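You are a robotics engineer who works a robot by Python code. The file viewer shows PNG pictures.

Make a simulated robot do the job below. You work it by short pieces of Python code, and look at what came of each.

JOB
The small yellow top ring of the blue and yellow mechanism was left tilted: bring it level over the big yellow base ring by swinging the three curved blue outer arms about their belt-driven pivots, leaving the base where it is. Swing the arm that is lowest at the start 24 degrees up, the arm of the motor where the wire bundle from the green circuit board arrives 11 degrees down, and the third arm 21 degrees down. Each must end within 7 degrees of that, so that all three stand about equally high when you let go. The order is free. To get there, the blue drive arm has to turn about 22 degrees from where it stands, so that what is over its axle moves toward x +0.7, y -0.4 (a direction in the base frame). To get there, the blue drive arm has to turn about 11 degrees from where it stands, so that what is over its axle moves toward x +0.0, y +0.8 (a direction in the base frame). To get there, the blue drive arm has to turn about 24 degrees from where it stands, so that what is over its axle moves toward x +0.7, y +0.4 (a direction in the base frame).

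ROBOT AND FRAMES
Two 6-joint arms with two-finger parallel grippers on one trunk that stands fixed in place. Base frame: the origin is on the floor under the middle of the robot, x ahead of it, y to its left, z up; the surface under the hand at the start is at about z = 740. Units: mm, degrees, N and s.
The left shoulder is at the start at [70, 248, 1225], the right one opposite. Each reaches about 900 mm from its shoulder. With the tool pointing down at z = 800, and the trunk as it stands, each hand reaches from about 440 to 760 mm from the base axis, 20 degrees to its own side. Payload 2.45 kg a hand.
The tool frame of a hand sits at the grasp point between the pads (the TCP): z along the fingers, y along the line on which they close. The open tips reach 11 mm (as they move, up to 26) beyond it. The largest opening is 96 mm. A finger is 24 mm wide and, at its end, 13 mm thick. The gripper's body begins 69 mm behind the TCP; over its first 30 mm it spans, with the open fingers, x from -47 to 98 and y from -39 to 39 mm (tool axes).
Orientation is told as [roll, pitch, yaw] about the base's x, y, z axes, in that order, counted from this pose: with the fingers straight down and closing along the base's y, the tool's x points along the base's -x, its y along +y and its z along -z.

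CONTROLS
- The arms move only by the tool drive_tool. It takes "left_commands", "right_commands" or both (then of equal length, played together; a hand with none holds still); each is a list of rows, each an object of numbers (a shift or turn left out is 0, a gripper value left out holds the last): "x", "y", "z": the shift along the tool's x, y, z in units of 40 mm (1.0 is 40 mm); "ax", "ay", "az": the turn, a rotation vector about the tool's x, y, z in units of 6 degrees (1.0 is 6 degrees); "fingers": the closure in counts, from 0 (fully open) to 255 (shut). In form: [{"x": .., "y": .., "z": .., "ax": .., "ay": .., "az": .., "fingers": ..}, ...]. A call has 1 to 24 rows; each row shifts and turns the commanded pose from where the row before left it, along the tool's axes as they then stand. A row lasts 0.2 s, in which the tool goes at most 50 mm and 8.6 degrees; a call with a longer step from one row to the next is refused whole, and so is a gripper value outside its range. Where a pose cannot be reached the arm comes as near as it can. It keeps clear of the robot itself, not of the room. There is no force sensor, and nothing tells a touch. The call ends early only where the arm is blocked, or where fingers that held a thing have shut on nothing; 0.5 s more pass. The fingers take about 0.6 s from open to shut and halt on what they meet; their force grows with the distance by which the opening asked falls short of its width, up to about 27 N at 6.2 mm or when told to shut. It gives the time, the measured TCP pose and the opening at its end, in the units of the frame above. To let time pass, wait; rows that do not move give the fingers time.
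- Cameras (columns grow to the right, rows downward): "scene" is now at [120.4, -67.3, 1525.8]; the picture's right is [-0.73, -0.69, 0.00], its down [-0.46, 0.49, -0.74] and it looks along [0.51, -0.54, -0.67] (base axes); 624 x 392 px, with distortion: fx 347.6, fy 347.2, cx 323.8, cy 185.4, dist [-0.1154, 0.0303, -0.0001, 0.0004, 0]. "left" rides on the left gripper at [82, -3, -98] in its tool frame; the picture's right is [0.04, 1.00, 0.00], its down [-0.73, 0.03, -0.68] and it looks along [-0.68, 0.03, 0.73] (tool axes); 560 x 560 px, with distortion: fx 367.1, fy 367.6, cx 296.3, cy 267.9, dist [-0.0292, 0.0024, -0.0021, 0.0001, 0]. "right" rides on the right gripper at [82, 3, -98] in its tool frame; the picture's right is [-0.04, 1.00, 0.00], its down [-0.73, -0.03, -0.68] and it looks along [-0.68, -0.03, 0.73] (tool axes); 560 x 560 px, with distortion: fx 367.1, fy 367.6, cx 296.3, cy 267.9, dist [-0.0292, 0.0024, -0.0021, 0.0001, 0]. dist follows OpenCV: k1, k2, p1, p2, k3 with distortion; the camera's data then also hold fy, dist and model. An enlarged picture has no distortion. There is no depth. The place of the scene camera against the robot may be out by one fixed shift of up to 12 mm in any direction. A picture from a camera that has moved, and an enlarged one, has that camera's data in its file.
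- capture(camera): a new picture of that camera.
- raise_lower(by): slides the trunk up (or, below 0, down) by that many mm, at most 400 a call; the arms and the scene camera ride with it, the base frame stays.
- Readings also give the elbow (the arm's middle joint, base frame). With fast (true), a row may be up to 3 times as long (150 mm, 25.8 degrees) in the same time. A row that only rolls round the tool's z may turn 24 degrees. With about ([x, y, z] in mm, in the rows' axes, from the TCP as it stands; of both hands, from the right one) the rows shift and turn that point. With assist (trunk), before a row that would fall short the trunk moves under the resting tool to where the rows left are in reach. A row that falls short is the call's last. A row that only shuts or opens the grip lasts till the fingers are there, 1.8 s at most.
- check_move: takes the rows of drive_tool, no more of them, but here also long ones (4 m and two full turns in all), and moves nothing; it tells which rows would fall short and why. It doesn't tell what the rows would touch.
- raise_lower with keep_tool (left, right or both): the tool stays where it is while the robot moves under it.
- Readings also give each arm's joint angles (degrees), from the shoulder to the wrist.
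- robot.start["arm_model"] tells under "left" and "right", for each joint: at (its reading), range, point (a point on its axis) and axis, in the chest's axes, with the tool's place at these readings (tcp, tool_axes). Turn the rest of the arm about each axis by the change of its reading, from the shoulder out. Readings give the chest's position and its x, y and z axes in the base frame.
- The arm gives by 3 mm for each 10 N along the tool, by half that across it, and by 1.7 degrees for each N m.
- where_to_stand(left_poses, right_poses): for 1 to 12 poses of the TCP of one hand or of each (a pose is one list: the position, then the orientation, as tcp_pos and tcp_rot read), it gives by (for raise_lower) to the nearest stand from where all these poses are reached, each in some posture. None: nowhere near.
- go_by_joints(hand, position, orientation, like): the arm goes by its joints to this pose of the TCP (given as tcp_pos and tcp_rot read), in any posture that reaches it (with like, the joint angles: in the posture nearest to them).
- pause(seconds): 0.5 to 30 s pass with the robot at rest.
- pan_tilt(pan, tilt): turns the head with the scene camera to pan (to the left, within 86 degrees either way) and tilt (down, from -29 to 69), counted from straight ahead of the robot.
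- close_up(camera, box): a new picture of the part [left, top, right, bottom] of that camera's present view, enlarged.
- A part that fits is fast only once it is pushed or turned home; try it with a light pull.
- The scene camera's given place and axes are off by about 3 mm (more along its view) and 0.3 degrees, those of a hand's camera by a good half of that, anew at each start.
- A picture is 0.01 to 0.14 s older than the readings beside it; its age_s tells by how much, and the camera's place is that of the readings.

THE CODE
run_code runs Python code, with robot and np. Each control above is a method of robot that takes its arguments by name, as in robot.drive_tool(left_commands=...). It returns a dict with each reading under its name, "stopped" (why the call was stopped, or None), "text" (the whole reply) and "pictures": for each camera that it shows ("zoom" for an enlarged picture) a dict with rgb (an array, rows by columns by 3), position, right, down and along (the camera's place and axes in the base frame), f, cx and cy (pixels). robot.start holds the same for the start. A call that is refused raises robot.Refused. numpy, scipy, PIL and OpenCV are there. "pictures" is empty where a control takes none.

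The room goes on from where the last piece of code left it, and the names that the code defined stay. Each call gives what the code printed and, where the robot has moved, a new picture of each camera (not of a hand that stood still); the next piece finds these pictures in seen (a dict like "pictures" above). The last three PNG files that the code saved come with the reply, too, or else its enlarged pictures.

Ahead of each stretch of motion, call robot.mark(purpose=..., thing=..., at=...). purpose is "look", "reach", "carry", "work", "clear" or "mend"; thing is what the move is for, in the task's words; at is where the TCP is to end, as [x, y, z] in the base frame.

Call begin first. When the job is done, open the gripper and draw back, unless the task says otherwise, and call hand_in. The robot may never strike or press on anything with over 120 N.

Request:
begin()

```text
The code runs in /workdir/runs/start0.
time: 0.0
left_tcp_pos: [563.0, 247.8, 1140.0]
left_tcp_rot: [0.0, 0.1, 0.0]
left_opening: 96.0
left_joint angles: [147.3, 0.0, 0.0, 97.2, 0.0, -49.9, 0.0]
left_elbow: [299.2, 247.6, 1524.5]
right_tcp_pos: [680.1, -248.8, 1009.6]
right_tcp_rot: [0.1, 0.2, 0.0]
right_opening: 96.2
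right_joint angles: [120.2, 0.0, 0.0, 68.4, 0.0, -51.6, 0.0]
right_elbow: [410.9, -247.7, 1388.3]
trunk travel left (down, up): [-710.0, 130.0]
chest position: [6.6, 0.8, 1225.3]
chest axes: [[1.0, 0.0, -0.0045], [0.0, 1.0, 0.0], [0.0045, 0.0, 1.0]]
head pan, tilt: [-46.7, 42.1]
at 0 s; pictures: scene, right, left
```

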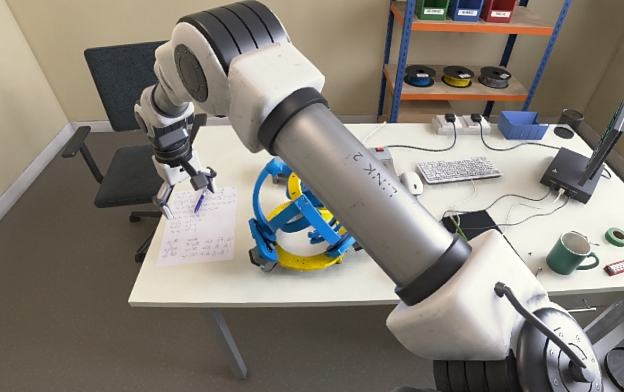

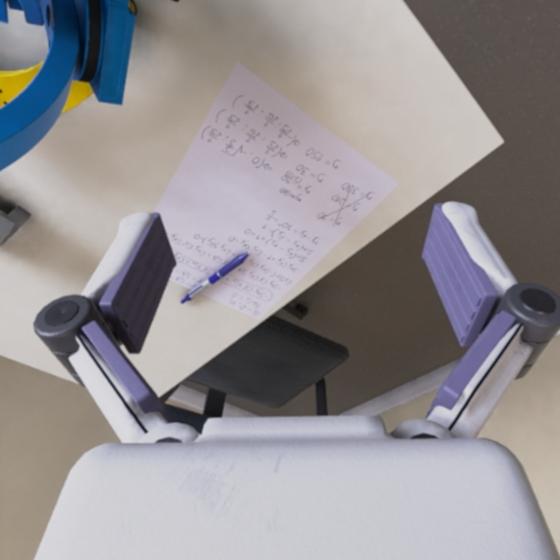

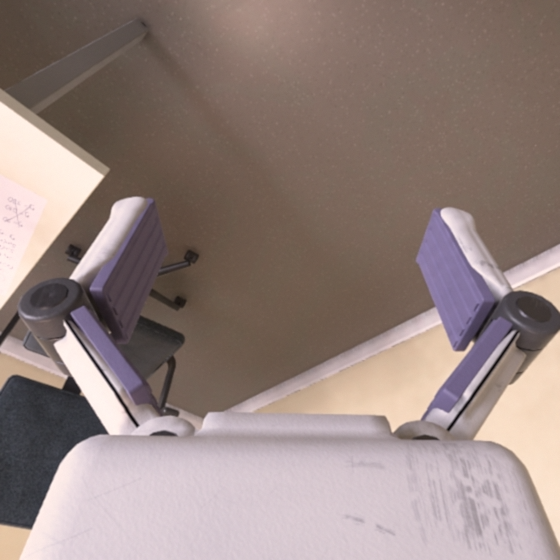

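```python
print(robot.start.keys())
for k,v in robot.start.items():
    if k not in('pictures','text'): print(k,v)
for c,p in robot.start['pictures'].items():
    print(c,{k:v for k,v in p.items() if k!='rgb'})
r=robot.close_up(camera='scene',box=[230,140,400,290])
print(r['text'])
print({k:v for k,v in r['pictures']['zoom'].items() if k!='rgb'})
```

```text
dict_keys(['stopped', 'text', 'time', 'left_tcp_pos', 'left_tcp_rot', 'left_opening', 'left_joint angles', 'left_elbow', 'right_tcp_pos', 'right_tcp_rot', 'right_opening', 'right_joint angles', 'right_elbow', 'trunk travel left (down, up)', 'chest position', 'chest axes', 'head pan, tilt', 'pictures', 'arm_model'])
stopped None
time 0.0
left_tcp_pos [563.0, 247.8, 1140.0]
left_tcp_rot [0.0, 0.1, 0.0]
left_opening 96.0
left_joint angles [147.3, 0.0, 0.0, 97.2, 0.0, -49.9, 0.0]
left_elbow [299.2, 247.6, 1524.5]
right_tcp_pos [680.1, -248.8, 1009.6]
right_tcp_rot [0.1, 0.2, 0.0]
right_opening 96.2
right_joint angles [120.2, 0.0, 0.0, 68.4, 0.0, -51.6, 0.0]
right_elbow [410.9, -247.7, 1388.3]
trunk travel left (down, up) [-710.0, 130.0]
chest position [6.6, 0.8, 1225.3]
chest axes [[1.0, 0.0, -0.0045], [0.0, 1.0, 0.0], [0.0045, 0.0, 1.0]]
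head pan, tilt [-46.7, 42.1]
arm_model {'left': {'at': [147.31, 0.0, 0.0, 97.21, 0.0, -49.9, 0.0], 'range': [[-66.0, 170.0], [-23.0, 147.0], [0.0, 0.0], [2.0, 144.0], [-164.0, 164.0], [-115.0, 115.0], [-172.0, 172.0]], 'point': [[64.5, 175.9, 0.5], [64.5, 248.3, 0.5], [124.9, 248.3, 95.7], [292.2, 248.3, 301.1], [388.6, 248.3, 261.4], [551.6, 248.3, 126.4], [552.0, 248.3, 71.4]], 'axis': [[0.0, -1.0, 0.0], [-0.844, 0.0, 0.5363], [0.0, 0.0, 0.0], [0.0, 1.0, -0.0001], [-0.7701, 0.0, 0.638], [0.0, -1.0, 0.0001], [-0.0079, 0.0001, 1.0]], 'slides': [False, False, False, False, False, False, False], 'tcp': [553.2, 248.3, -80.2], 'tool_axes': [[-1.0, 0.0, -0.0079], [0.0, 1.0, -0.0001], [0.0079, -0.0001, -1.0]]}, 'right': {'at': [120.19, 0.01, 0.0, 68.36, 0.0, -51.64, 0.0], 'range': [[-66.0, 170.0], [-23.0, 147.0], [0.0, 0.0], [2.0, 144.0], [-164.0, 164.0], [-115.0, 115.0], [-172.0, 172.0]], 'point': [[64.5, -175.9, 0.6], [64.5, -248.2, 0.6], [161.7, -248.2, 57.7], [404.1, -248.2, 164.3], [501.7, -248.2, 127.5], [668.7, -248.3, -2.5], [669.2, -248.3, -57.5]], 'axis': [[0.0, -1.0, 0.0], [0.5068, 0.0, -0.8621], [0.0, 0.0, 0.0], [0.0001, 1.0, 0.0], [0.789, 0.0, -0.6144], [-0.0001, -1.0, 0.0], [0.008, 0.0, -1.0]], 'slides': [False, False, False, False, False, False, False], 'tcp': [670.4, -248.3, -209.1], 'tool_axes': [[-1.0, 0.0001, -0.008], [0.0001, 1.0, 0.0], [0.008, 0.0, -1.0]]}}
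scene {'position': array([ 120.4,  -67.3, 1525.8]), 'right': array([-0.7275, -0.6861,  0.0033]), 'down': array([-0.4633,  0.4878, -0.7398]), 'along': array([ 0.506 , -0.5398, -0.6728]), 'f': 347.6, 'cx': 323.8, 'cy': 185.4, 'fy': 347.2, 'dist': array([-1.154e-01,  3.030e-02, -1.000e-04,  4.000e-04,  0.000e+00]), 'model': 'radial', 'age_s': 0.03}
right {'position': array([ 597.4, -244.6, 1107.9]), 'right': array([ 4.090e-02,  9.992e-01, -6.000e-04]), 'down': array([ 0.7329, -0.0296,  0.6797]), 'along': array([ 0.6791, -0.0282, -0.7335]), 'f': 367.1, 'cx': 296.3, 'cy': 267.9, 'fy': 367.6, 'dist': array([-0.0292,  0.0024, -0.0021,  0.0001,  0.    ]), 'model': 'radial', 'age_s': 0.05}
left {'position': array([ 483.1,  244.1, 1239.5]), 'right': array([-4.100e-02,  9.992e-01,  3.000e-04]), 'down': array([0.7338, 0.0299, 0.6787]), 'along': array([ 0.6781,  0.0281, -0.7344]), 'f': 367.1, 'cx': 296.3, 'cy': 267.9, 'fy': 367.6, 'dist': array([-0.0292,  0.0024, -0.0021,  0.0001,  0.    ]), 'model': 'radial', 'age_s': 0.037}
2.54 times; it has an f, cx and cy of its own
{'position': array([ 120.4,  -67.3, 1525.8]), 'right': array([-0.7275, -0.6861,  0.0033]), 'down': array([-0.4633,  0.4878, -0.7398]), 'along': array([ 0.506 , -0.5398, -0.6728]), 'f': 884.0, 'cx': 335.1, 'cy': 116.7, 'age_s': 0.03}
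at 0 s; pictures: 002_zoom.png
```

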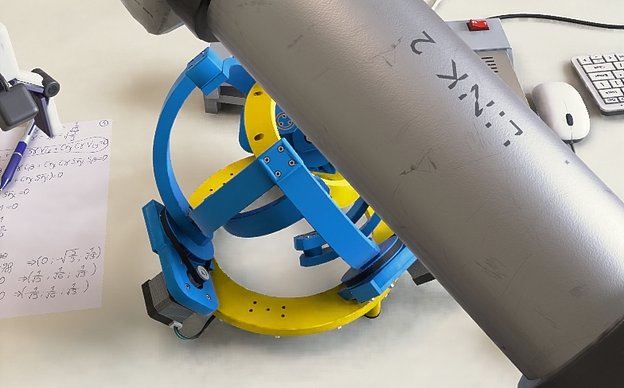

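```python
import cv2
from PIL import Image
from scipy.spatial.transform import Rotation as Rot
np.set_printoptions(precision=3,suppress=True,linewidth=150)
def ray(p,u,v):
    fx=p['f'];fy=p.get('fy',fx)
    if 'dist' in p and p['dist'] is not None:
        K=np.array([[fx,0,p['cx']],[0,fy,p['cy']],[0,0,1]])
        xy=cv2.undistortPoints(np.array([[[u,v]]],float),K,np.array(p['dist'],float))[0,0]
    else: xy=[(u-p['cx'])/fx,(v-p['cy'])/fy]
    d=xy[0]*np.array(p['right'])+xy[1]*np.array(p['down'])+np.array(p['along'])
    return np.array(p['position'],float),d/np.linalg.norm(d)
def atz(p,u,v,z):
    o,d=ray(p,u,v);return o+d*(z-o[2])/d[2]
def proj(p,X):
    X=np.atleast_2d(X)-np.array(p['position'])
    x=X@np.array(p['right']);y=X@np.array(p['down']);z=X@np.array(p['along'])
    x=x/z;y=y/z
    if 'dist' in p and p['dist'] is not None:
        k1,k2,p1,p2,k3=p['dist'];r2=x*x+y*y;s=1+k1*r2+k2*r2**2+k3*r2**3
        x,y=x*s+2*p1*x*y+p2*(r2+2*x*x),y*s+p1*(r2+2*y*y)+2*p2*x*y
    return np.stack([x*p['f']+p['cx'],y*p.get('fy',p['f'])+p['cy']],1)
S0=robot.start['pictures']['scene'];R0=robot.start['pictures']['right']
Z0=r['pictures']['zoom']
for uv in [(215,310),(280,335),(340,325),(385,295)]: print(uv,atz(Z0,*uv,760),atz(Z0,*uv,780))
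for uv in [(130,303),(176,127),(560,125),(600,290)]: print(uv,atz(S0,*uv,740))
print(atz(R0,503,142,740), atz(R0,240,63,740),atz(S0,233,260,740))
for b in [[235,195,315,285],[290,200,370,280],[245,145,335,225]]:
    rr=robot.close_up(camera='scene',box=b)
```

```text
(215, 310) [ 582.191 -379.045  760.   ] [ 570.131 -370.903  780.   ]
(280, 335) [ 511.433 -404.314  760.   ] [ 501.22  -395.512  780.   ]
(340, 325) [ 475.498 -454.819  760.   ] [ 466.225 -444.698  780.   ]
(385, 295) [ 466.561 -514.707  760.   ] [ 457.521 -503.022  780.   ]
(130, 303) [763.25  -37.332 740.   ]
(176, 127) [1418.139 -534.19   740.   ]
(560, 125) [  221.776 -1716.72    740.   ]
(600, 290) [-112.273 -904.039  740.   ]
[768.059 -35.386 740.   ] [ 683.813 -299.394  740.   ] [ 683.067 -304.387  740.   ]
at 0 s; pictures: 003_zoom.png, 004_zoom.png, 005_zoom.png
```

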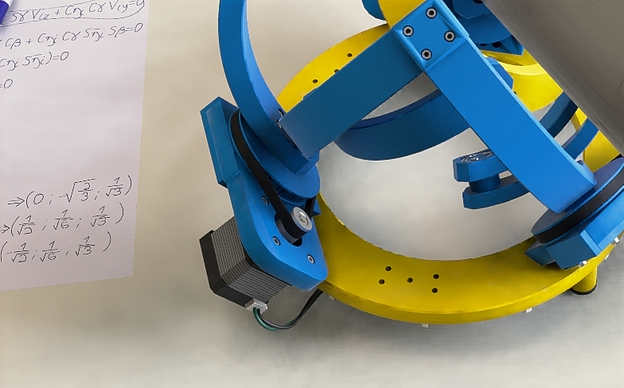

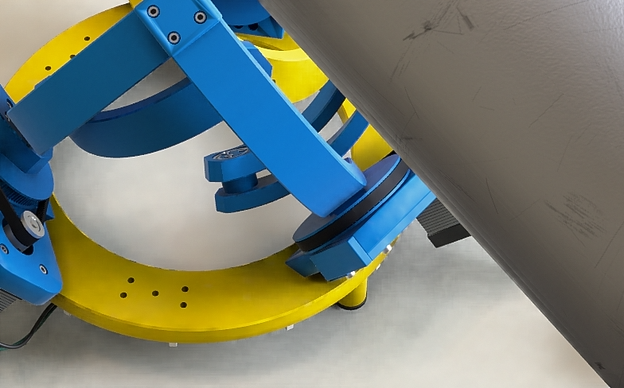

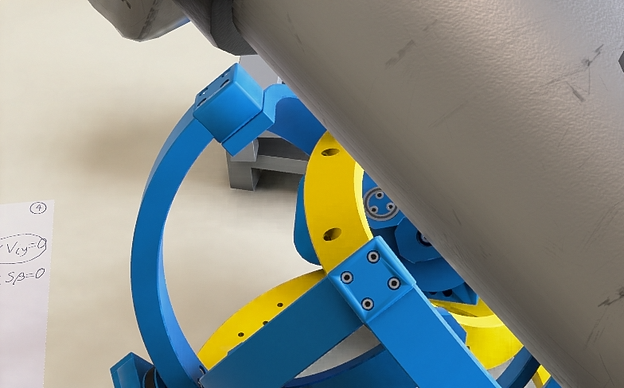

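```python
rr=robot.close_up(camera='right',box=[0,0,250,250]);RZ0=rr['pictures']['zoom']
rr=robot.close_up(camera='scene',box=[340,130,520,280])
rr=robot.close_up(camera='scene',box=[245,170,360,280]);Z1=rr['pictures']['zoom']
```

```text
at 0 s; pictures: 006_zoom.png, 007_zoom.png, 008_zoom.png
```

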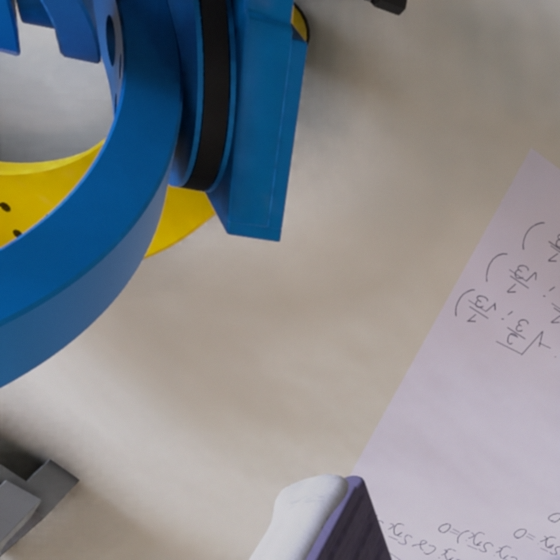

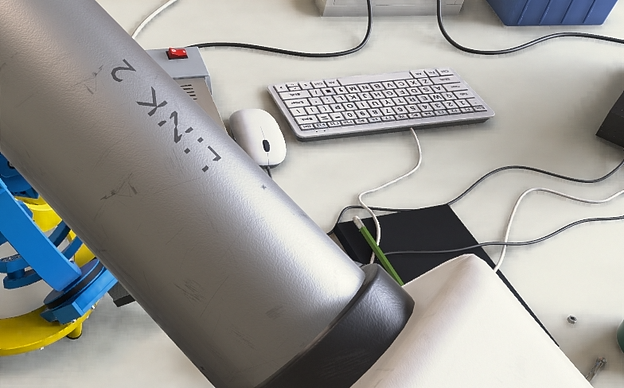

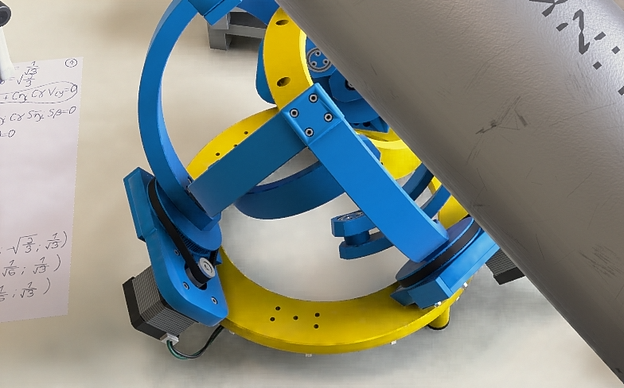

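```python
from scipy.optimize import least_squares
from scipy.spatial.transform import Slerp
AM=robot.start['arm_model']
T0=np.diag([-1.,1,-1])
def rpy2R(rpy): return Rot.from_euler('xyz',rpy,degrees=True).as_matrix()@T0
def R2rpy(R): return Rot.from_matrix(R@T0.T).as_euler('xyz',degrees=True)
def fk(q,hand='right',st=None):
    st=st or robot.start
    m=AM[hand];R=np.eye(3);t=np.zeros(3);pts=[]
    for i in range(7):
        p=np.array(m['point'][i]);a=np.array(m['axis'][i])
        pts.append(R@p+t)
        if np.linalg.norm(a)<.5: continue
        Ri=Rot.from_rotvec(a/np.linalg.norm(a)*np.radians(q[i]-m['at'][i])).as_matrix()
        t=R@(p-Ri@p)+t;R=R@Ri
    C=np.array(st['chest axes']).T;c=np.array(st['chest position'])
    return C@(R@np.array(m['tcp'])+t)+c, C@R@np.array(m['tool_axes']).T, np.array([C@p+c for p in pts])
def ik(P,R,q0,hand='right',st=None):
    idx=[0,1,3,4,5,6];rg=np.array(AM[hand]['range'])[idx]
    def f(x):
        q=np.zeros(7);q[idx]=x;p,Rr,_=fk(q,hand,st)
        return np.r_[p-P,300*Rot.from_matrix(Rr@R.T).as_rotvec()]
    s=least_squares(f,np.clip(np.array(q0)[idx],rg[:,0]+.1,rg[:,1]-.1),bounds=(rg[:,0],rg[:,1]))
    q=np.zeros(7);q[idx]=s.x
    return q,np.linalg.norm(s.fun)
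q0=robot.start['right_joint angles']
print(fk(q0))
def segdist(a,b,c,d):
    s=np.linspace(0,1,60)[:,None];A=a+s*(b-a);B=c+s*(d-c)
    return np.linalg.norm(A[:,None]-B[None],axis=2).min()
cam=S0['position']
# base ring fit
outer=[(228,322),(270,340),(320,346),(370,338),(420,316),(455,290),(188,170),(210,143),(240,120)]
for z in (765,775,785):
    P=np.array([atz(Z1,*uv,z) for uv in outer])
    s=least_squares(lambda x:np.linalg.norm(P[:,:2]-x[:2],axis=1)-x[2],[560,-490,120]);print(z,s.x,s.fun.std())
for P,rpy in [([500,-470,1100],[0,0,-20]),([510,-430,1100],[0,0,-45]),([480,-500,1100],[0,0,0]),([500,-560,1100],[0,0,40]),([560,-420,1100],[0,0,-80])]:
    q,e=ik(np.array(P),rpy2R(rpy),q0);p,R,pts=fk(q)
    print(P,rpy,q,e,pts[3],[segdist(cam,np.array([570,-500,850]),pts[i],pts[j]).round() for i,j in((1,3),(3,5))])
```

```text
(array([ 675.979, -247.427, 1013.105]), array([[-1.   , -0.   ,  0.004],
       [-0.   ,  1.   , -0.   ],
       [-0.004, -0.   , -1.   ]]), array([[  71.103, -175.1  , 1225.61 ],
       [  71.103, -247.4  , 1225.61 ],
       [ 168.55 , -247.38 , 1282.289],
       [ 411.411, -247.334, 1387.841],
       [ 508.826, -247.323, 1350.551],
       [ 675.172, -247.409, 1219.712],
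       [ 675.435, -247.414, 1164.71 ]]))
765 [ 598.03  -504.107  128.782] 1.3357285075468883
775 [ 591.752 -498.365  127.09 ] 1.3181716133888506
785 [ 585.474 -492.624  125.397] 1.3006147192307376
[500, -470, 1100] [0, 0, -20] [152.441  39.488   0.    100.394 -43.713 -54.666  28.079] 4.3329541930486433e-13 [ 232.735 -486.278 1468.385] [np.float64(184.0), np.float64(259.0)]
[510, -430, 1100] [0, 0, -45] [150.434  32.473   0.    102.223 -37.306 -50.398  53.478] 3.477018943330273e-13 [ 254.462 -449.072 1486.062] [np.float64(170.0), np.float64(242.0)]
[480, -500, 1100] [0, 0, 0] [156.449  46.76    0.    101.001 -51.022 -59.209   9.307] 1.3917241166667663e-13 [ 202.362 -521.063 1449.231] [np.float64(196.0), np.float64(269.0)]
[500, -560, 1100] [0, 0, 40] [152.16   48.99    0.     88.613 -48.442 -63.086 -41.18 ] 2.5789199923846586e-13 [ 213.655 -530.872 1429.201] [np.float64(196.0), np.float64(314.0)]
[560, -420, 1100] [0, 0, -80] [143.221  25.771   0.     91.784 -26.366 -51.629  80.984] 3.072726838839686e-13 [ 298.512 -410.692 1478.095] [np.float64(148.0), np.float64(253.0)]
at 0 s; pictures: none, as the robot has not moved
```

```python
ST=robot.start
def cur(): return np.array(ST['right_tcp_pos'],float),rpy2R(ST['right_tcp_rot'])
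def rows_from(poses,start=None,fingers=None):
    P,R=start if start is not None else cur();rows=[]
    for i,(P2,R2) in enumerate(poses):
        d=R.T@(P2-P)/40;w=np.degrees(Rot.from_matrix(R.T@R2).as_rotvec())/6
        row=dict(x=float(d[0]),y=float(d[1]),z=float(d[2]),ax=float(w[0]),ay=float(w[1]),az=float(w[2]))
        if fingers is not None:
            f=fingers[i] if hasattr(fingers,'__len__') else fingers
            if f is not None: row['fingers']=float(f)
        rows.append(row);P,R=P2,R2
    return rows
def line(P0,R0_,P1,R1,n=None,step=35,astep=6,ease=True):
    ang=np.degrees(Rot.from_matrix(R0_.T@R1).magnitude())
    if n is None: n=max(2,int(np.ceil(max(np.linalg.norm(P1-P0)/step,ang/astep)*(1.25 if ease else 1))))
    s=np.arange(1,n+1)/n
    if ease: s=.5*s+.5*(3*s**2-2*s**3)
    w=Rot.from_matrix(R0_.T@R1).as_rotvec()
    return [(P0+t*(P1-P0),R0_@Rot.from_rotvec(w*t).as_matrix()) for t in s]
def drive(rows,**kw):
    global ST
    ST=robot.drive_tool(right_commands=rows,**kw)
    print('stopped',ST['stopped'],ST['right_tcp_pos'],ST['right_tcp_rot'],ST['right_opening'],ST['right_joint angles'],ST['chest position'])
    return ST
P1=np.array([520.,-465,1110]);R1=rpy2R([0,0,-25])
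rows=rows_from(line(*cur(),P1,R1))
print(len(rows),robot.check_move(right_commands=rows)['text'])
robot.mark(purpose='look',thing='blue and yellow mechanism',at=P1.tolist())
drive(rows)
```

```text
11 every row is in reach
stopped None [517.3, -464.1, 1111.5] [-0.2, -0.3, -24.9] 96.2 [151.6, 36.0, 0.0, 98.0, -39.5, -54.9, 30.9] [5.1, -0.6, 1226.2]
at 3 s; pictures: scene, right
```

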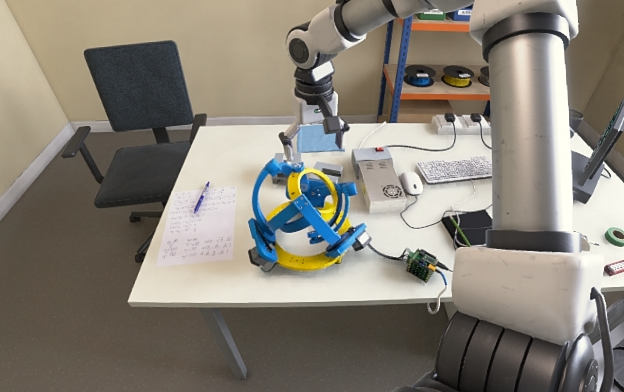

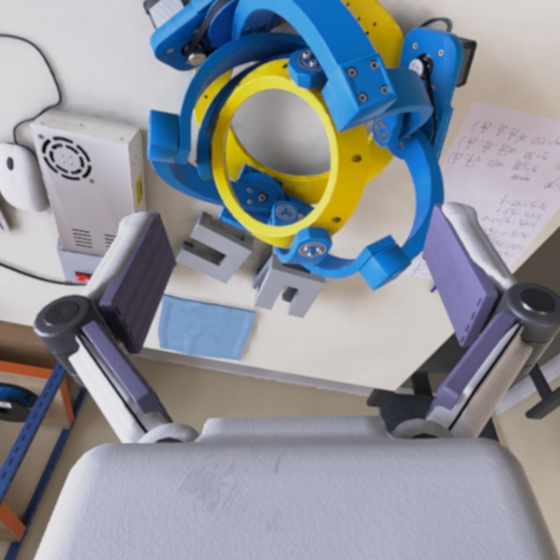

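```python
S1=seen['scene'];R1p=seen['right']
def zoom(cam,box): return robot.close_up(camera=cam,box=box)['pictures']['zoom']
SA=zoom('scene',[230,148,430,278])
RA=zoom('right',[135,0,485,350])
SB=zoom('scene',[245,150,375,232])
```

```text
at 3 s; pictures: 012_zoom.png, 013_zoom.png, 014_zoom.png
```

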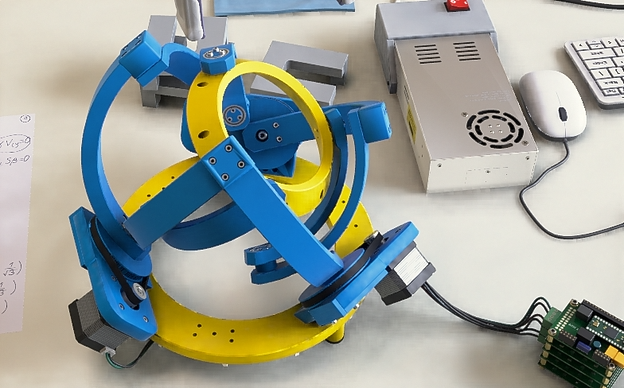

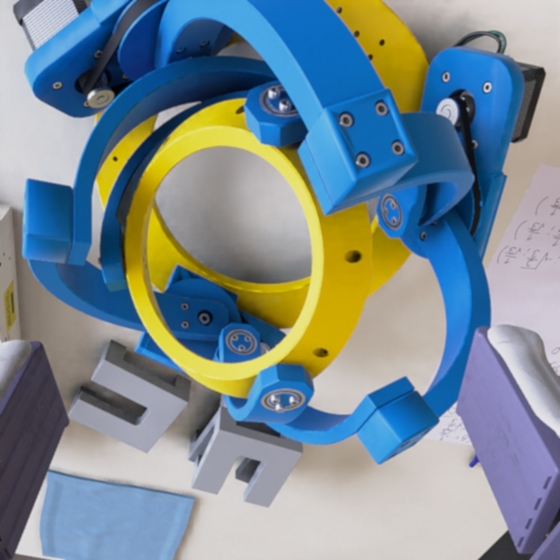

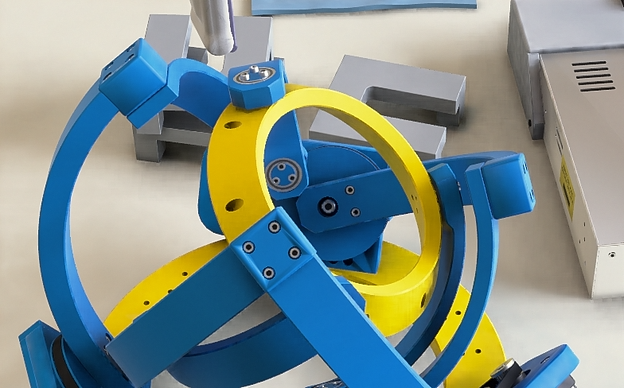

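```python
SbA=zoom('scene',[252,150,308,185])
SbB=zoom('scene',[273,185,329,220])
SbC=zoom('scene',[318,172,374,207])
for p in (SbA,SbB,SbC): print(p['f'],p['cx'],p['cy'],p['rgb'].shape)
```

```text
3827.4 796.9 392.5 (388, 624, 3)
3837.8 564.5 4.1 (388, 624, 3)
3848.3 65.5 148.7 (388, 624, 3)
at 3 s; pictures: 015_zoom.png, 016_zoom.png, 017_zoom.png
```

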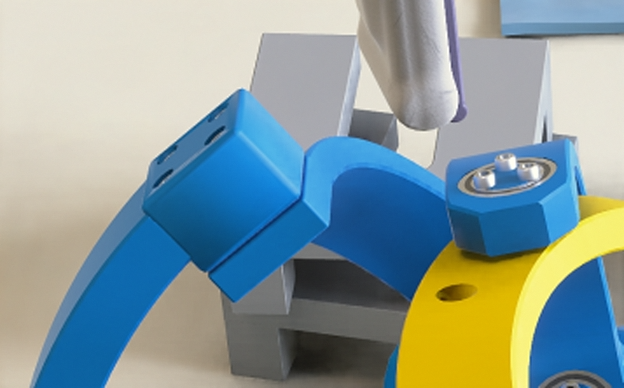

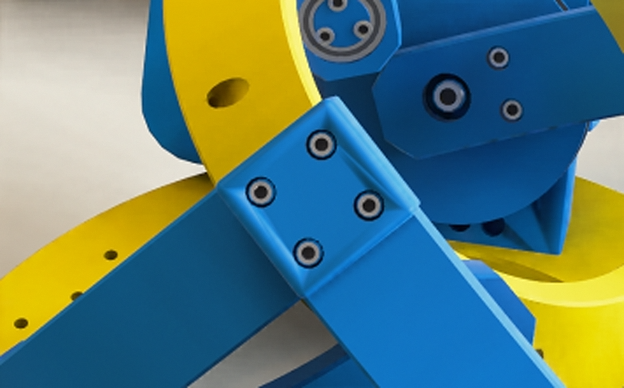

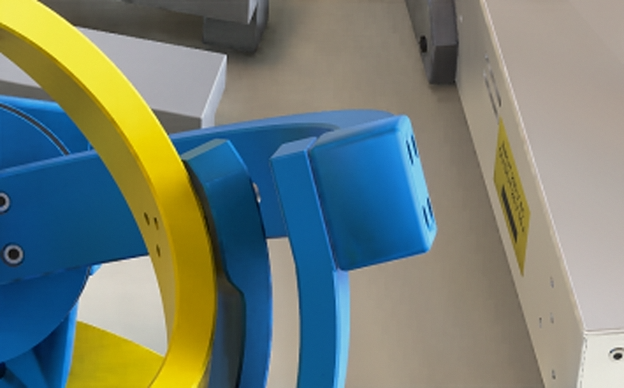

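```python
RbA=zoom('right',[335,215,435,315])
RbB=zoom('right',[310,42,410,142])
RbC=zoom('right',[125,90,225,190])
for p in (RbA,RbB,RbC): print(p['f'],p['cx'],p['cy'],p['rgb'].shape)
```

```text
2042.2 -215.5 295.1 (560, 560, 3)
2019.3 -73.9 1252.5 (560, 560, 3)
2019.3 952.9 987.1 (560, 560, 3)
at 3 s; pictures: 018_zoom.png, 019_zoom.png, 020_zoom.png
```

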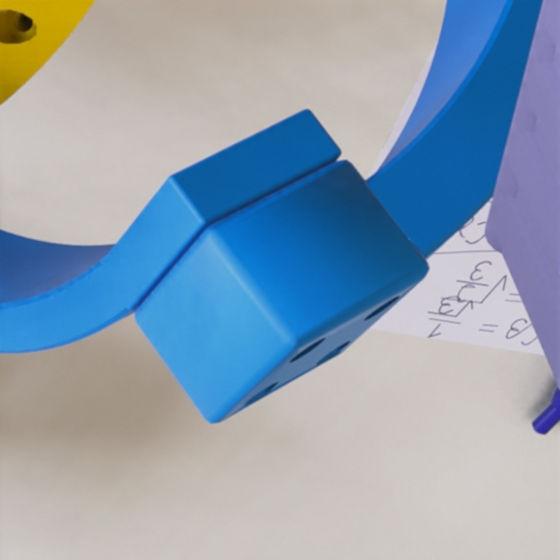

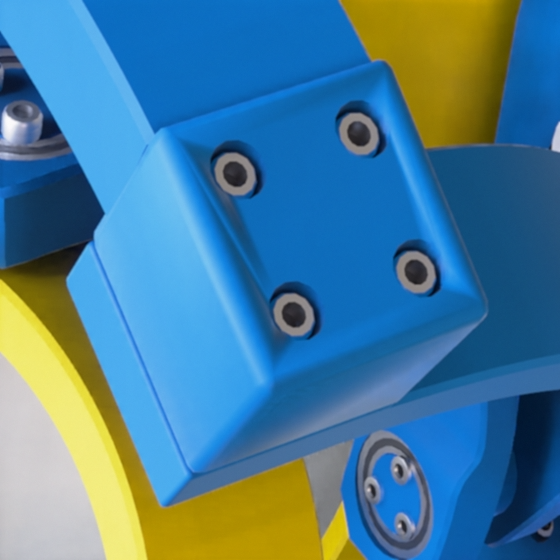

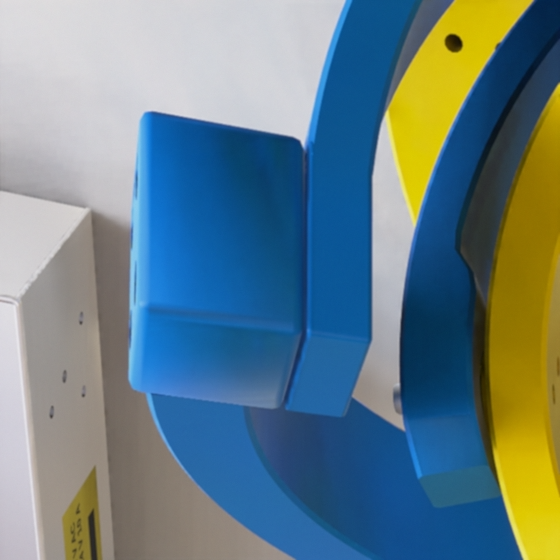

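```python
EL=np.arcsin(1/np.sqrt(3))
AZ={'A':60,'B':180,'C':-60}
def frame(arm,th,daz=0,el=EL):
    az=np.radians(AZ[arm]+daz);th=np.radians(th)
    u=np.array([np.cos(az)*np.cos(el),np.sin(az)*np.cos(el),-np.sin(el)])
    h=np.array([np.sin(az),-np.cos(az),0]);n=np.array([np.cos(az)*np.sin(el),np.sin(az)*np.sin(el),np.cos(el)])
    return u,np.cos(th)*h+np.sin(th)*n,-np.sin(th)*h+np.cos(th)*n
obs=[]
def add(p,cam,arm,lst):
    for uv,kind,su,st in lst: obs.append((p,cam,arm,uv,kind,su,st))
add(RbB,'r','B',[((235,174),'s',1,1),((358,134),'s',1,-1),((416,271),'s',-1,-1),((294,314),'s',-1,1),((163,130),'o',1,1),((385,62),'o',1,-1),((487,315),'o',-1,-1),((265,390),'o',-1,1),((192,473),'i',-1,1),((93,240),'i',1,1)])
add(SbB,'s','B',[((368,206),'s',1,1),((308,254),'s',1,-1),((261,192),'s',-1,-1),((321,145),'s',-1,1),((418,208),'o',1,1),((303,297),'o',1,-1),((217,187),'o',-1,-1),((332,97),'o',-1,1)])
add(RbA,'r','A',[((297,340),'o',-1,1),((428,268),'o',1,1),((213,423),'o',-1,-1),((210,226),'i',-1,1),((346,160),'i',1,1),((135,312),'i',-1,-1)])
add(SbA,'s','A',[((240,127),'o',-1,1),((143,207),'o',1,1),((243,89),'o',-1,-1),((152,163),'o',1,-1),((301,198),'i',-1,1),((206,271),'i',1,1),((305,155),'i',-1,-1)])
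add(RbC,'r','C',[((146,112),'o',-1,-1),((140,308),'o',-1,1),((131,388),'o',1,1),((302,139),'i',-1,-1),((302,331),'i',-1,1),((282,408),'i',1,1)])
add(SbC,'s','C',[((397,127),'o',-1,1),((429,251),'o',-1,-1),((408,116),'o',1,1),((438,230),'o',1,-1),((311,150),'i',-1,1),((339,270),'i',-1,-1)])
add(SbB,'s','C',[((447,96),'ax',0,0)]);add(RA,'r','C',[((205,318),'ax',0,0)])
def adj(p,dp,dr):
    q=dict(p);R=Rot.from_rotvec(np.radians(dr)).as_matrix()
    q['position']=np.array(p['position'])+dp
    for k in('right','down','along'): q[k]=R@np.array(p[k])
    return q
names='Ox Oy Oz daz A B C Ro Ri a ai Rs s ra'.split()
def pt(m,arm,kind,su,st,th=None):
    O=np.array([m['Ox'],m['Oy'],m['Oz']]);u,w,t=frame(arm,m[arm] if th is None else th,m['daz'])
    if kind=='ax': return O+m['ra']*u
    r,a={'o':(m['Ro'],m['a']),'i':(m['Ri'],m['ai']),'s':(m['Rs'],m['s'])}[kind]
    return O+r*w+a*(su*u+st*t)
def res(x):
    m=dict(zip(names,x));e=x[len(names):];out=[]
    for p,cam,arm,uv,kind,su,st in obs:
        q=adj(p,e[0:3],e[3:6]) if cam=='s' else adj(p,e[6:9],e[9:12])
        out+=list((proj(q,pt(m,arm,kind,su,st))[0]-uv)/(1.5 if kind in('s','ax') else 3))
    return np.r_[out,e[0:3]/7,e[3:6]/.3,e[6:9]/2,e[9:12]/.25]
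x0=np.r_[591,-498,880,0,67,56,21,140,115,14,14,138,8,110,np.zeros(12)]
s=least_squares(res,x0);M=dict(zip(names,s.x));E=s.x[len(names):]
sd=np.sqrt(np.diag(np.linalg.inv(s.jac.T@s.jac)))
for n,v,d in zip(names,s.x,sd): print(n,round(v,1),round(d,1))
print(E,np.sqrt(np.mean(s.fun**2)),np.abs(s.fun).max())
```

```text
Ox 586.6 3.0
Oy -491.7 2.5
Oz 893.3 4.8
daz 2.5 0.3
A 66.9 0.3
B 55.9 0.2
C 21.0 0.3
Ro 133.9 1.7
Ri 113.5 1.5
a 13.8 0.2
ai 13.7 0.2
Rs 133.9 1.7
s 7.6 0.1
ra 118.8 2.8
[ 1.763  2.567 -1.118  0.164  0.331  0.079 -0.144 -0.21   0.091  0.03   0.122 -0.022] 0.5556066832474033 1.5348284754394779
at 3 s; pictures: none, as the robot has not moved
```

```python
SP=zoom('scene',[222,200,318,260])
SQ=zoom('scene',[120,175,330,310])
RP=zoom('right',[385,10,525,150])
```

```text
at 3 s; pictures: 021_zoom.png, 022_zoom.png, 023_zoom.png
```

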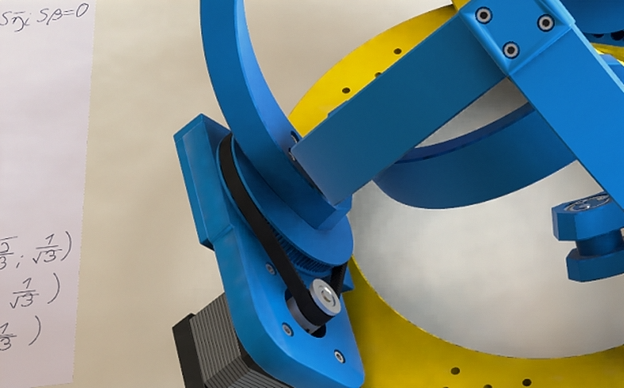

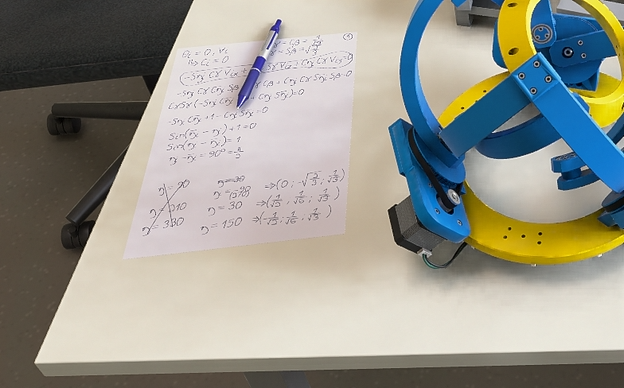

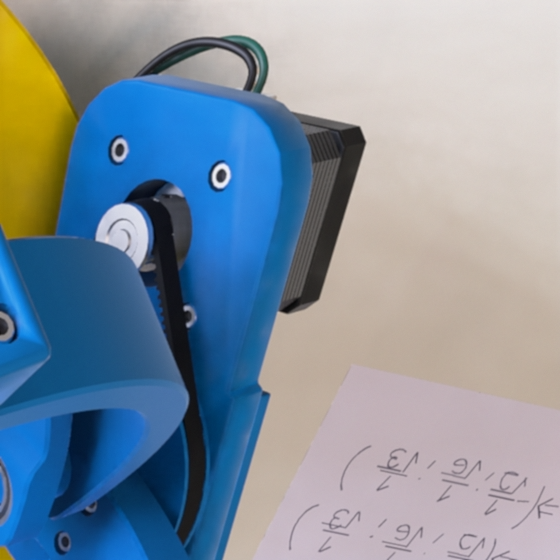

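```python
Rt0=rpy2R(robot.start['right_tcp_rot']);Rt1=rpy2R(ST['right_tcp_rot'])
def camfix(p,cam,e):
    if cam=='s': return adj(p,e[0:3],e[3:6])
    B=np.array([p['right'],p['down'],p['along']]).T
    return adj(p,B@e[6:9],B@e[9:12])
ties=[[(SP,'s',(339,357)),(RP,'r',(120,150))],
[(SP,'s',(288,331)),(RP,'r',(220,176))],
[(SP,'s',(270,270)),(RP,'r',(187,317))],
[(SP,'s',(326,296)),(RP,'r',(119,236))],
[(SQ,'s',(346,234)),(RP,'r',(352,365)),(RZ0,'r',(534,149))],
[(SQ,'s',(121,259)),(R0,'r',(398,184))],
[(SQ,'s',(35,362)),(R0,'r',(504,141))],
[(SQ,'s',(182,35)),(R0,'r',(259,318))],
[(SP,'s',(174,136)),(RZ0,'r',(279,241))],
[(SP,'s',(199,243)),(RZ0,'r',(307,42)),(RP,'r',(270,393))],
[(SP,'s',(201,113)),(RZ0,'r',(228,235))]]
def tri(lst):
    A=np.zeros((3,3));b=np.zeros(3)
    for p,uv in lst:
        o,d=ray(p,*uv);Q=np.eye(3)-np.outer(d,d);A+=Q;b+=Q@o
    return np.linalg.solve(A,b)
X0=np.array([tri([(p,uv) for p,c,uv in t]) for t in ties]);print(X0)
N=len(names)
def res(x):
    m=dict(zip(names,x));e=x[N:N+12];X=x[N+12:].reshape(-1,3);out=[]
    for p,cam,arm,uv,kind,su,st in obs:
        out+=list((proj(camfix(p,cam,e),pt(m,arm,kind,su,st))[0]-uv)/(1.5 if kind in('s','ax') else 3))
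    for t,Xi in zip(ties,X):
        for p,cam,uv in t: out+=list((proj(camfix(p,cam,e),Xi)[0]-uv)/1.5)
    return np.r_[out,e[0:3]/7,e[3:6]/.3,e[6:9]/2,e[9:12]/.25]
s=least_squares(res,np.r_[s.x[:N+12],X0.ravel()]);M=dict(zip(names,s.x));E=s.x[N:N+12]
sd=np.sqrt(np.diag(np.linalg.inv(s.jac.T@s.jac)))
for n,v,d in zip(names,s.x,sd): print(n,round(v,1),round(d,1))
print(E,np.sqrt(np.mean(s.fun**2)),np.abs(s.fun).max());XT=s.x[N+12:].reshape(-1,3);print(XT)
def Oof(m): return np.array([m['Ox'],m['Oy'],m['Oz']])
def plat(m):
    v0={a:-frame(a,45,m['daz'])[2] for a in 'ABC'}
    x=np.zeros(3)
    for k in np.linspace(.2,1,5):
        x=least_squares(lambda r:[frame(a,45+k*(m[a]-45),m['daz'])[1]@Rot.from_rotvec(r).apply(v0[a]) for a in 'ABC'],x).x
    R=Rot.from_rotvec(x);return R,{a:R.apply(v0[a]) for a in 'ABC'}
def lines(m):
    O=Oof(m);L=[];R,v=plat(m)
    for a in 'ABC':
        u,w,t=frame(a,m[a],m['daz'])
        for k in 'oi': L.append((np.array([pt(m,a,k,su,st) for su,st in((1,1),(1,-1),(-1,-1),(-1,1),(1,1))]),(255,0,0)))
        ps=np.radians(np.linspace(6,65,15))[:,None]
        for st in(1,-1): L.append((O+(m['Ro']-4)*(np.cos(ps)*w+np.sin(ps)*u)+st*14*t,(255,255,255)))
        b=np.cross(w,v[a]);ps=np.radians(np.linspace(0,70,15))[:,None]
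        for st in(1,-1): L.append((O+(m['Ri']-1)*(np.cos(ps)*w+np.sin(ps)*v[a])+st*14*b,(0,255,0)))
        L.append((np.array([O+60*v[a],O+113*v[a]]),(255,0,255)))
    return L
def overlay(p,cam,m,fn,extra=[],sc=1.6):
    im=cv2.resize(p['rgb'],None,fx=sc,fy=sc,interpolation=cv2.INTER_CUBIC);q=camfix(p,cam,E)
    for P,c in lines(m)+extra:
        cv2.polylines(im,[np.round(((proj(q,P)+.5)*sc-.5)*16).astype(np.int32)],False,c,1,cv2.LINE_AA,4)
    Image.fromarray(im).save(fn)
overlay(SA,'s',M,'o1.png');overlay(RA,'r',M,'o2.png')
R,v=plat(M);print(R.apply([0,0,1]),v)
```

```text
[[ 568.697 -364.112  809.909]
 [ 576.93  -348.583  834.182]
 [ 604.233 -362.427  834.916]
 [ 581.078 -371.635  829.946]
 [ 682.197 -303.358  741.988]
 [ 811.981 -139.185  745.653]
 [ 765.85   -36.58   745.126]
 [ 908.85  -297.265  862.52 ]
 [ 683.447 -374.909  840.102]
 [ 630.998 -347.937  838.571]
 [ 678.654 -386.671  848.08 ]]
Ox 584.5 2.2
Oy -492.3 2.2
Oz 897.9 2.4
daz 2.5 0.3
A 67.0 0.2
B 55.9 0.2
C 21.1 0.2
Ro 132.3 0.6
Ri 112.2 0.5
a 13.6 0.1
ai 13.6 0.1
Rs 132.3 0.7
s 7.5 0.1
ra 118.4 2.4
[ 5.747 -3.124 -4.29   0.08   0.417  0.16  -1.047  0.131 -0.371 -0.022 -0.114 -0.15 ] 0.6579984591576067 3.223350410101299
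[[ 570.029 -364.912  802.109]
 [ 578.262 -349.095  826.957]
 [ 606.27  -363.133  826.757]
 [ 582.513 -372.617  821.712]
 [ 684.326 -304.187  734.014]
 [ 817.837 -138.808  732.186]
 [ 767.206  -36.038  737.07 ]
 [ 972.903 -312.511  806.185]
 [ 685.823 -378.338  831.682]
 [ 631.382 -349.471  833.748]
 [ 680.272 -389.612  841.167]]
[-0.497 -0.131  0.858] {'A': array([ 0.727, -0.595, -0.342]), 'B': array([ 0.548,  0.804, -0.233]), 'C': array([-0.414,  0.018, -0.91 ])}
at 3 s; pictures: o1.png, o2.png
```

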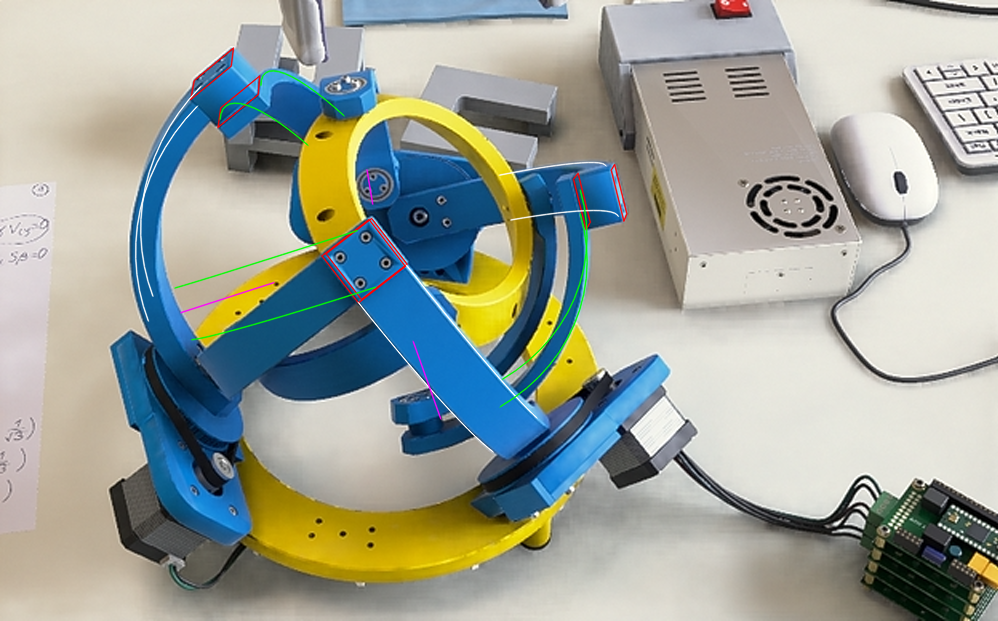

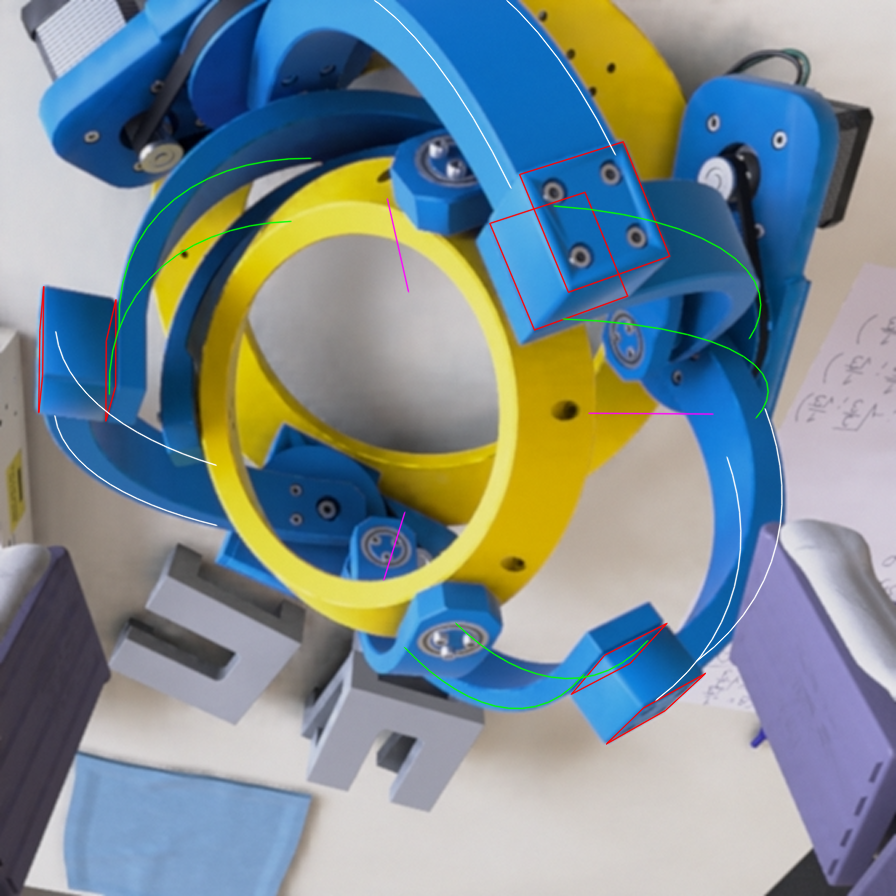

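```python
ties.pop(7);X0=np.delete(XT,7,0)
s=least_squares(res,np.r_[s.x[:N+12],X0.ravel()]);M=dict(zip(names,s.x));E=s.x[N:N+12]
sd=np.sqrt(np.diag(np.linalg.inv(s.jac.T@s.jac)))
print({n:(round(v,1),round(d,1)) for n,v,d in zip(names,s.x.tolist(),sd.tolist())})
print(E,np.sqrt(np.mean(s.fun**2)),np.abs(s.fun).max());XT=s.x[N+12:].reshape(-1,3);print(XT)
def gpose(arm,th,phi,rad,m=None,back=0,su=0):
    m=m or M
    u,w,t=frame(arm,th,m['daz']);ph=np.radians(phi)
    d=w*np.cos(ph)-u*np.sin(ph);z=-d;y=-t;x=np.cross(y,z)
    return Oof(m)+124*w+su*u+(rad-124+back)*d,np.array([x,y,z]).T
qc=ST['right_joint angles']
for arm in 'BCA':
    for phi in (0,20,45,70):
        for th in (M[arm],45):
            P,R=gpose(arm,th,phi,141)
            if arm=='A': R=R@np.diag([-1,-1,1])
            q,e=ik(P,R,qc,st=ST)
            print(arm,phi,round(th),P.round(),R2rpy(R).round(),q.round(),round(e,1),fk(q,st=ST)[2][3].round())
```

```text
{'Ox': (583.9, 2.2), 'Oy': (-490.8, 2.2), 'Oz': (897.9, 2.4), 'daz': (2.5, 0.3), 'A': (66.9, 0.2), 'B': (56.0, 0.2), 'C': (21.0, 0.3), 'Ro': (132.0, 0.6), 'Ri': (112.0, 0.5), 'a': (13.6, 0.1), 'ai': (13.6, 0.1), 'Rs': (132.1, 0.7), 's': (7.5, 0.1), 'ra': (117.1, 2.4)}
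[ 5.34  -2.758 -5.069  0.161  0.349  0.126 -0.868 -0.034 -0.612  0.161  0.034 -0.036] 0.5388330768515459 1.596098749789083
[[ 568.939 -362.992  803.479]
 [ 577.224 -347.3    828.161]
 [ 605.12  -361.312  827.988]
 [ 581.43  -370.75   822.928]
 [ 682.338 -302.317  736.473]
 [ 815.307 -137.668  734.922]
 [ 765.391  -35.196  739.347]
 [ 683.955 -376.073  833.601]
 [ 630.109 -347.719  835.063]
 [ 678.553 -387.382  842.81 ]]
B 0 56 [ 513. -415.  993.] [-34. -35.   2.] [ 131.   16.    0.  129. -138.  -53.  131.] 0.0 [ 364. -350. 1439.]
B 0 45 [ 522. -394.  979.] [-45. -35.   2.] [ 124.    1.    0.  124. -123.  -55.  134.] 0.0 [ 399. -254. 1410.]
B 20 56 [ 518. -415.  996.] [-29. -18.  -9.] [133.  13.   0. 117. -96. -37.  93.] 0.0 [ 357. -334. 1455.]
B 20 45 [ 527. -394.  982.] [-38. -20. -12.] [127.   2.   0. 112. -86. -42.  98.] 0.0 [ 388. -261. 1427.]
B 45 56 [ 525. -417.  997.] [-27.   4. -21.] [128.  13.   0.  95. -45. -52.  45.] 0.0 [ 378. -333. 1426.]
B 45 45 [ 534. -397.  983.] [-35.  -0. -28.] [123.   6.   0.  91. -44. -56.  56.] 0.0 [ 401. -289. 1402.]
B 70 56 [ 532. -420.  995.] [-31.  26. -33.] [115.  14.   0.  69. -25. -82.  27.] 0.0 [ 413. -341. 1351.]
B 70 45 [ 540. -401.  982.] [-38.  20. -43.] [111.  10.   0.  65. -25. -84.  38.] 0.0 [ 425. -317. 1331.]
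C 0 21 [ 489. -586.  939.] [-69. -35. 122.] [ 112.   70.    0.   71. -130.   70.  -17.] 0.0 [ 201. -602. 1245.]
C 0 45 [ 531. -593.  979.] [-45. -35. 122.] [ 170.   97.    0.   78.  -39.  -64. -135.] 62.9 [  92. -621. 1173.]
C 20 21 [ 487. -581.  942.] [-58. -26. 102.] [ 142.   88.    0.   87. -164.   29.    1.] 24.0 [ 100. -624. 1215.]
C 20 45 [ 529. -588.  982.] [-38. -20. 108.] [ 141.   70.    0.   81.   -8.  -40. -151.] 0.0 [ 173. -603. 1304.]
C 45 21 [ 487. -575.  945.] [-51. -12.  80.] [ 149.   90.    0.  108. -157.  -21.   -6.] 40.8 [  96. -625. 1210.]
C 45 45 [ 527. -581.  983.] [-35.  -0.  92.] [158.  81.   0. 102. -96. -33. -72.] 0.0 [ 121. -619. 1272.]
C 70 21 [ 489. -568.  945.] [-50.   4.  61.] [ 142.   75.    0.  121. -164.  -54.   18.] 4.5 [ 155. -612. 1284.]
C 70 45 [ 528. -574.  982.] [-38.  20.  77.] [ 142.   60.    0.  113. -143.  -44.   -7.] 0.0 [ 211. -573. 1356.]
A 0 67 [ 668. -450. 1004.] [23. 35. 62.] [  90.   11.    0.   10.  -26. -108.  -69.] 40.3 [ 439. -320. 1195.]
A 0 45 [ 699. -486.  979.] [45. 35. 62.] [  88.   15.    0.   12.  -19. -115.  -68.] 132.0 [ 431. -348. 1186.]
A 20 67 [ 665. -454. 1006.] [20. 17. 54.] [  92.   16.    0.   10.   -9. -104.  -68.] 19.6 [ 431. -355. 1210.]
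A 20 45 [ 696. -490.  982.] [38. 20. 48.] [  90.   21.    0.   10.   -2. -111.  -61.] 108.0 [ 421. -381. 1194.]
A 45 67 [ 660. -460. 1007.] [19. -7. 46.] [102.  25.   0.  29.   8. -87. -72.] 0.0 [ 410. -405. 1269.]
A 45 45 [ 690. -495.  983.] [35.  0. 32.] [  90.   27.    0.   10.   18. -103.  -58.] 68.4 [ 404. -420. 1194.]
A 70 67 [ 655. -465. 1005.] [ 22. -31.  37.] [111.  34.   0.  49.  25. -71. -85.] 0.0 [ 372. -459. 1307.]
A 70 45 [ 684. -498.  982.] [ 38. -20.  17.] [ 87.  33.   0.  10.  39. -95. -59.] 23.9 [ 383. -452. 1179.]
at 3 s; pictures: none, as the robot has not moved
```

```python
rng=np.random.default_rng(0)
rg=np.array(AM['right']['range'])
def allik(P,R,st=None):
    sols=[]
    for q5 in(-130,-45,45,130):
        for q6 in(-60,60):
            for q7 in(-90,90):
                q,e=ik(P,R,[135,50,0,95,q5,q6,q7],st=st or ST)
                if e<.5 and not any(np.abs(q-s_).max()<2 for s_ in sols): sols.append(q)
    return sols
F=np.diag([-1.,-1,1])
for phi in (-20,0,20,45,60,75,90,105,120):
    for th in (21,33,45):
        P,R=gpose('C',th,phi,141)
        print(phi,th,R2rpy(R).round(),[q.round().astype(int).tolist() for q in allik(P,R)])
```

```text
-20 21 [-84. -40. 147.] [[77, 54, 0, 37, -104, 111, -11], [77, 54, 0, 37, 76, -111, 169]]
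-20 33 [-72. -44. 146.] [[75, 52, 0, 22, -109, 113, 3]]
-20 45 [-59. -48. 144.] []
0 21 [-69. -35. 122.] [[170, 110, 0, 71, -27, -61, -152], [112, 70, 0, 71, -130, 70, -17], [112, 70, 0, 71, 50, -70, 163], [170, 110, 0, 71, 153, 61, 28]]
0 33 [-57. -35. 122.] [[116, 66, 0, 64, -144, 70, -4]]
0 45 [-45. -35. 122.] [[113, 59, 0, 55, -151, 76, 6]]
20 21 [-58. -26. 102.] []
20 33 [-48. -23. 104.] []
20 45 [-38. -20. 108.] [[141, 70, 0, 81, -8, -40, -151]]
45 21 [-51. -12.  80.] []
45 33 [-43.  -5.  86.] []
45 45 [-35.  -0.  92.] [[158, 81, 0, 102, -96, -33, -72], [158, 80, 0, 102, 84, 32, 108]]
60 21 [-50.  -2.  68.] []
60 33 [-43.   6.  76.] []
60 45 [-36.  12.  84.] [[149, 70, 0, 110, -131, -36, -29], [149, 70, 0, 110, 49, 36, 151]]
75 21 [-50.   8.  57.] [[134, 63, 0, 121, 16, 58, -147]]
75 33 [-46.  16.  65.] [[138, 61, 0, 118, -155, -53, 15], [138, 61, 0, 118, 25, 53, -164]]
75 45 [-39.  24.  74.] [[138, 55, 0, 114, -145, -48, 1]]
90 21 [-53.  17.  45.] [[123, 43, 0, 119, -149, -67, 48], [123, 43, 0, 119, 31, 67, -132]]
90 33 [-50.  26.  53.] [[126, 42, 0, 117, -146, -64, 32], [126, 42, 0, 117, 34, 64, -148]]
90 45 [-45.  35.  62.] [[128, 40, 0, 114, -142, -61, 17], [128, 40, 0, 114, 38, 61, -163]]
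105 21 [-58.  26.  32.] [[116, 29, 0, 112, -128, -69, 50], [116, 29, 0, 112, 52, 69, -130]]
105 33 [-57.  35.  39.] [[118, 29, 0, 111, -130, -71, 37], [118, 29, 0, 111, 50, 71, -143]]
105 45 [-55.  45.  47.] [[119, 28, 0, 109, -131, -71, 25], [119, 28, 0, 109, 49, 71, -155]]
120 21 [-65.  33.  17.] [[110, 20, 0, 101, -109, -73, 45], [110, 20, 0, 101, 71, 73, -135]]
120 33 [-68.  42.  22.] [[110, 20, 0, 101, -113, -77, 35], [110, 20, 0, 101, 67, 77, -145]]
120 45 [-70.  52.  27.] [[110, 20, 0, 101, -118, -80, 26], [110, 20, 0, 101, 62, 80, -154]]
at 3 s; pictures: none, as the robot has not moved
```

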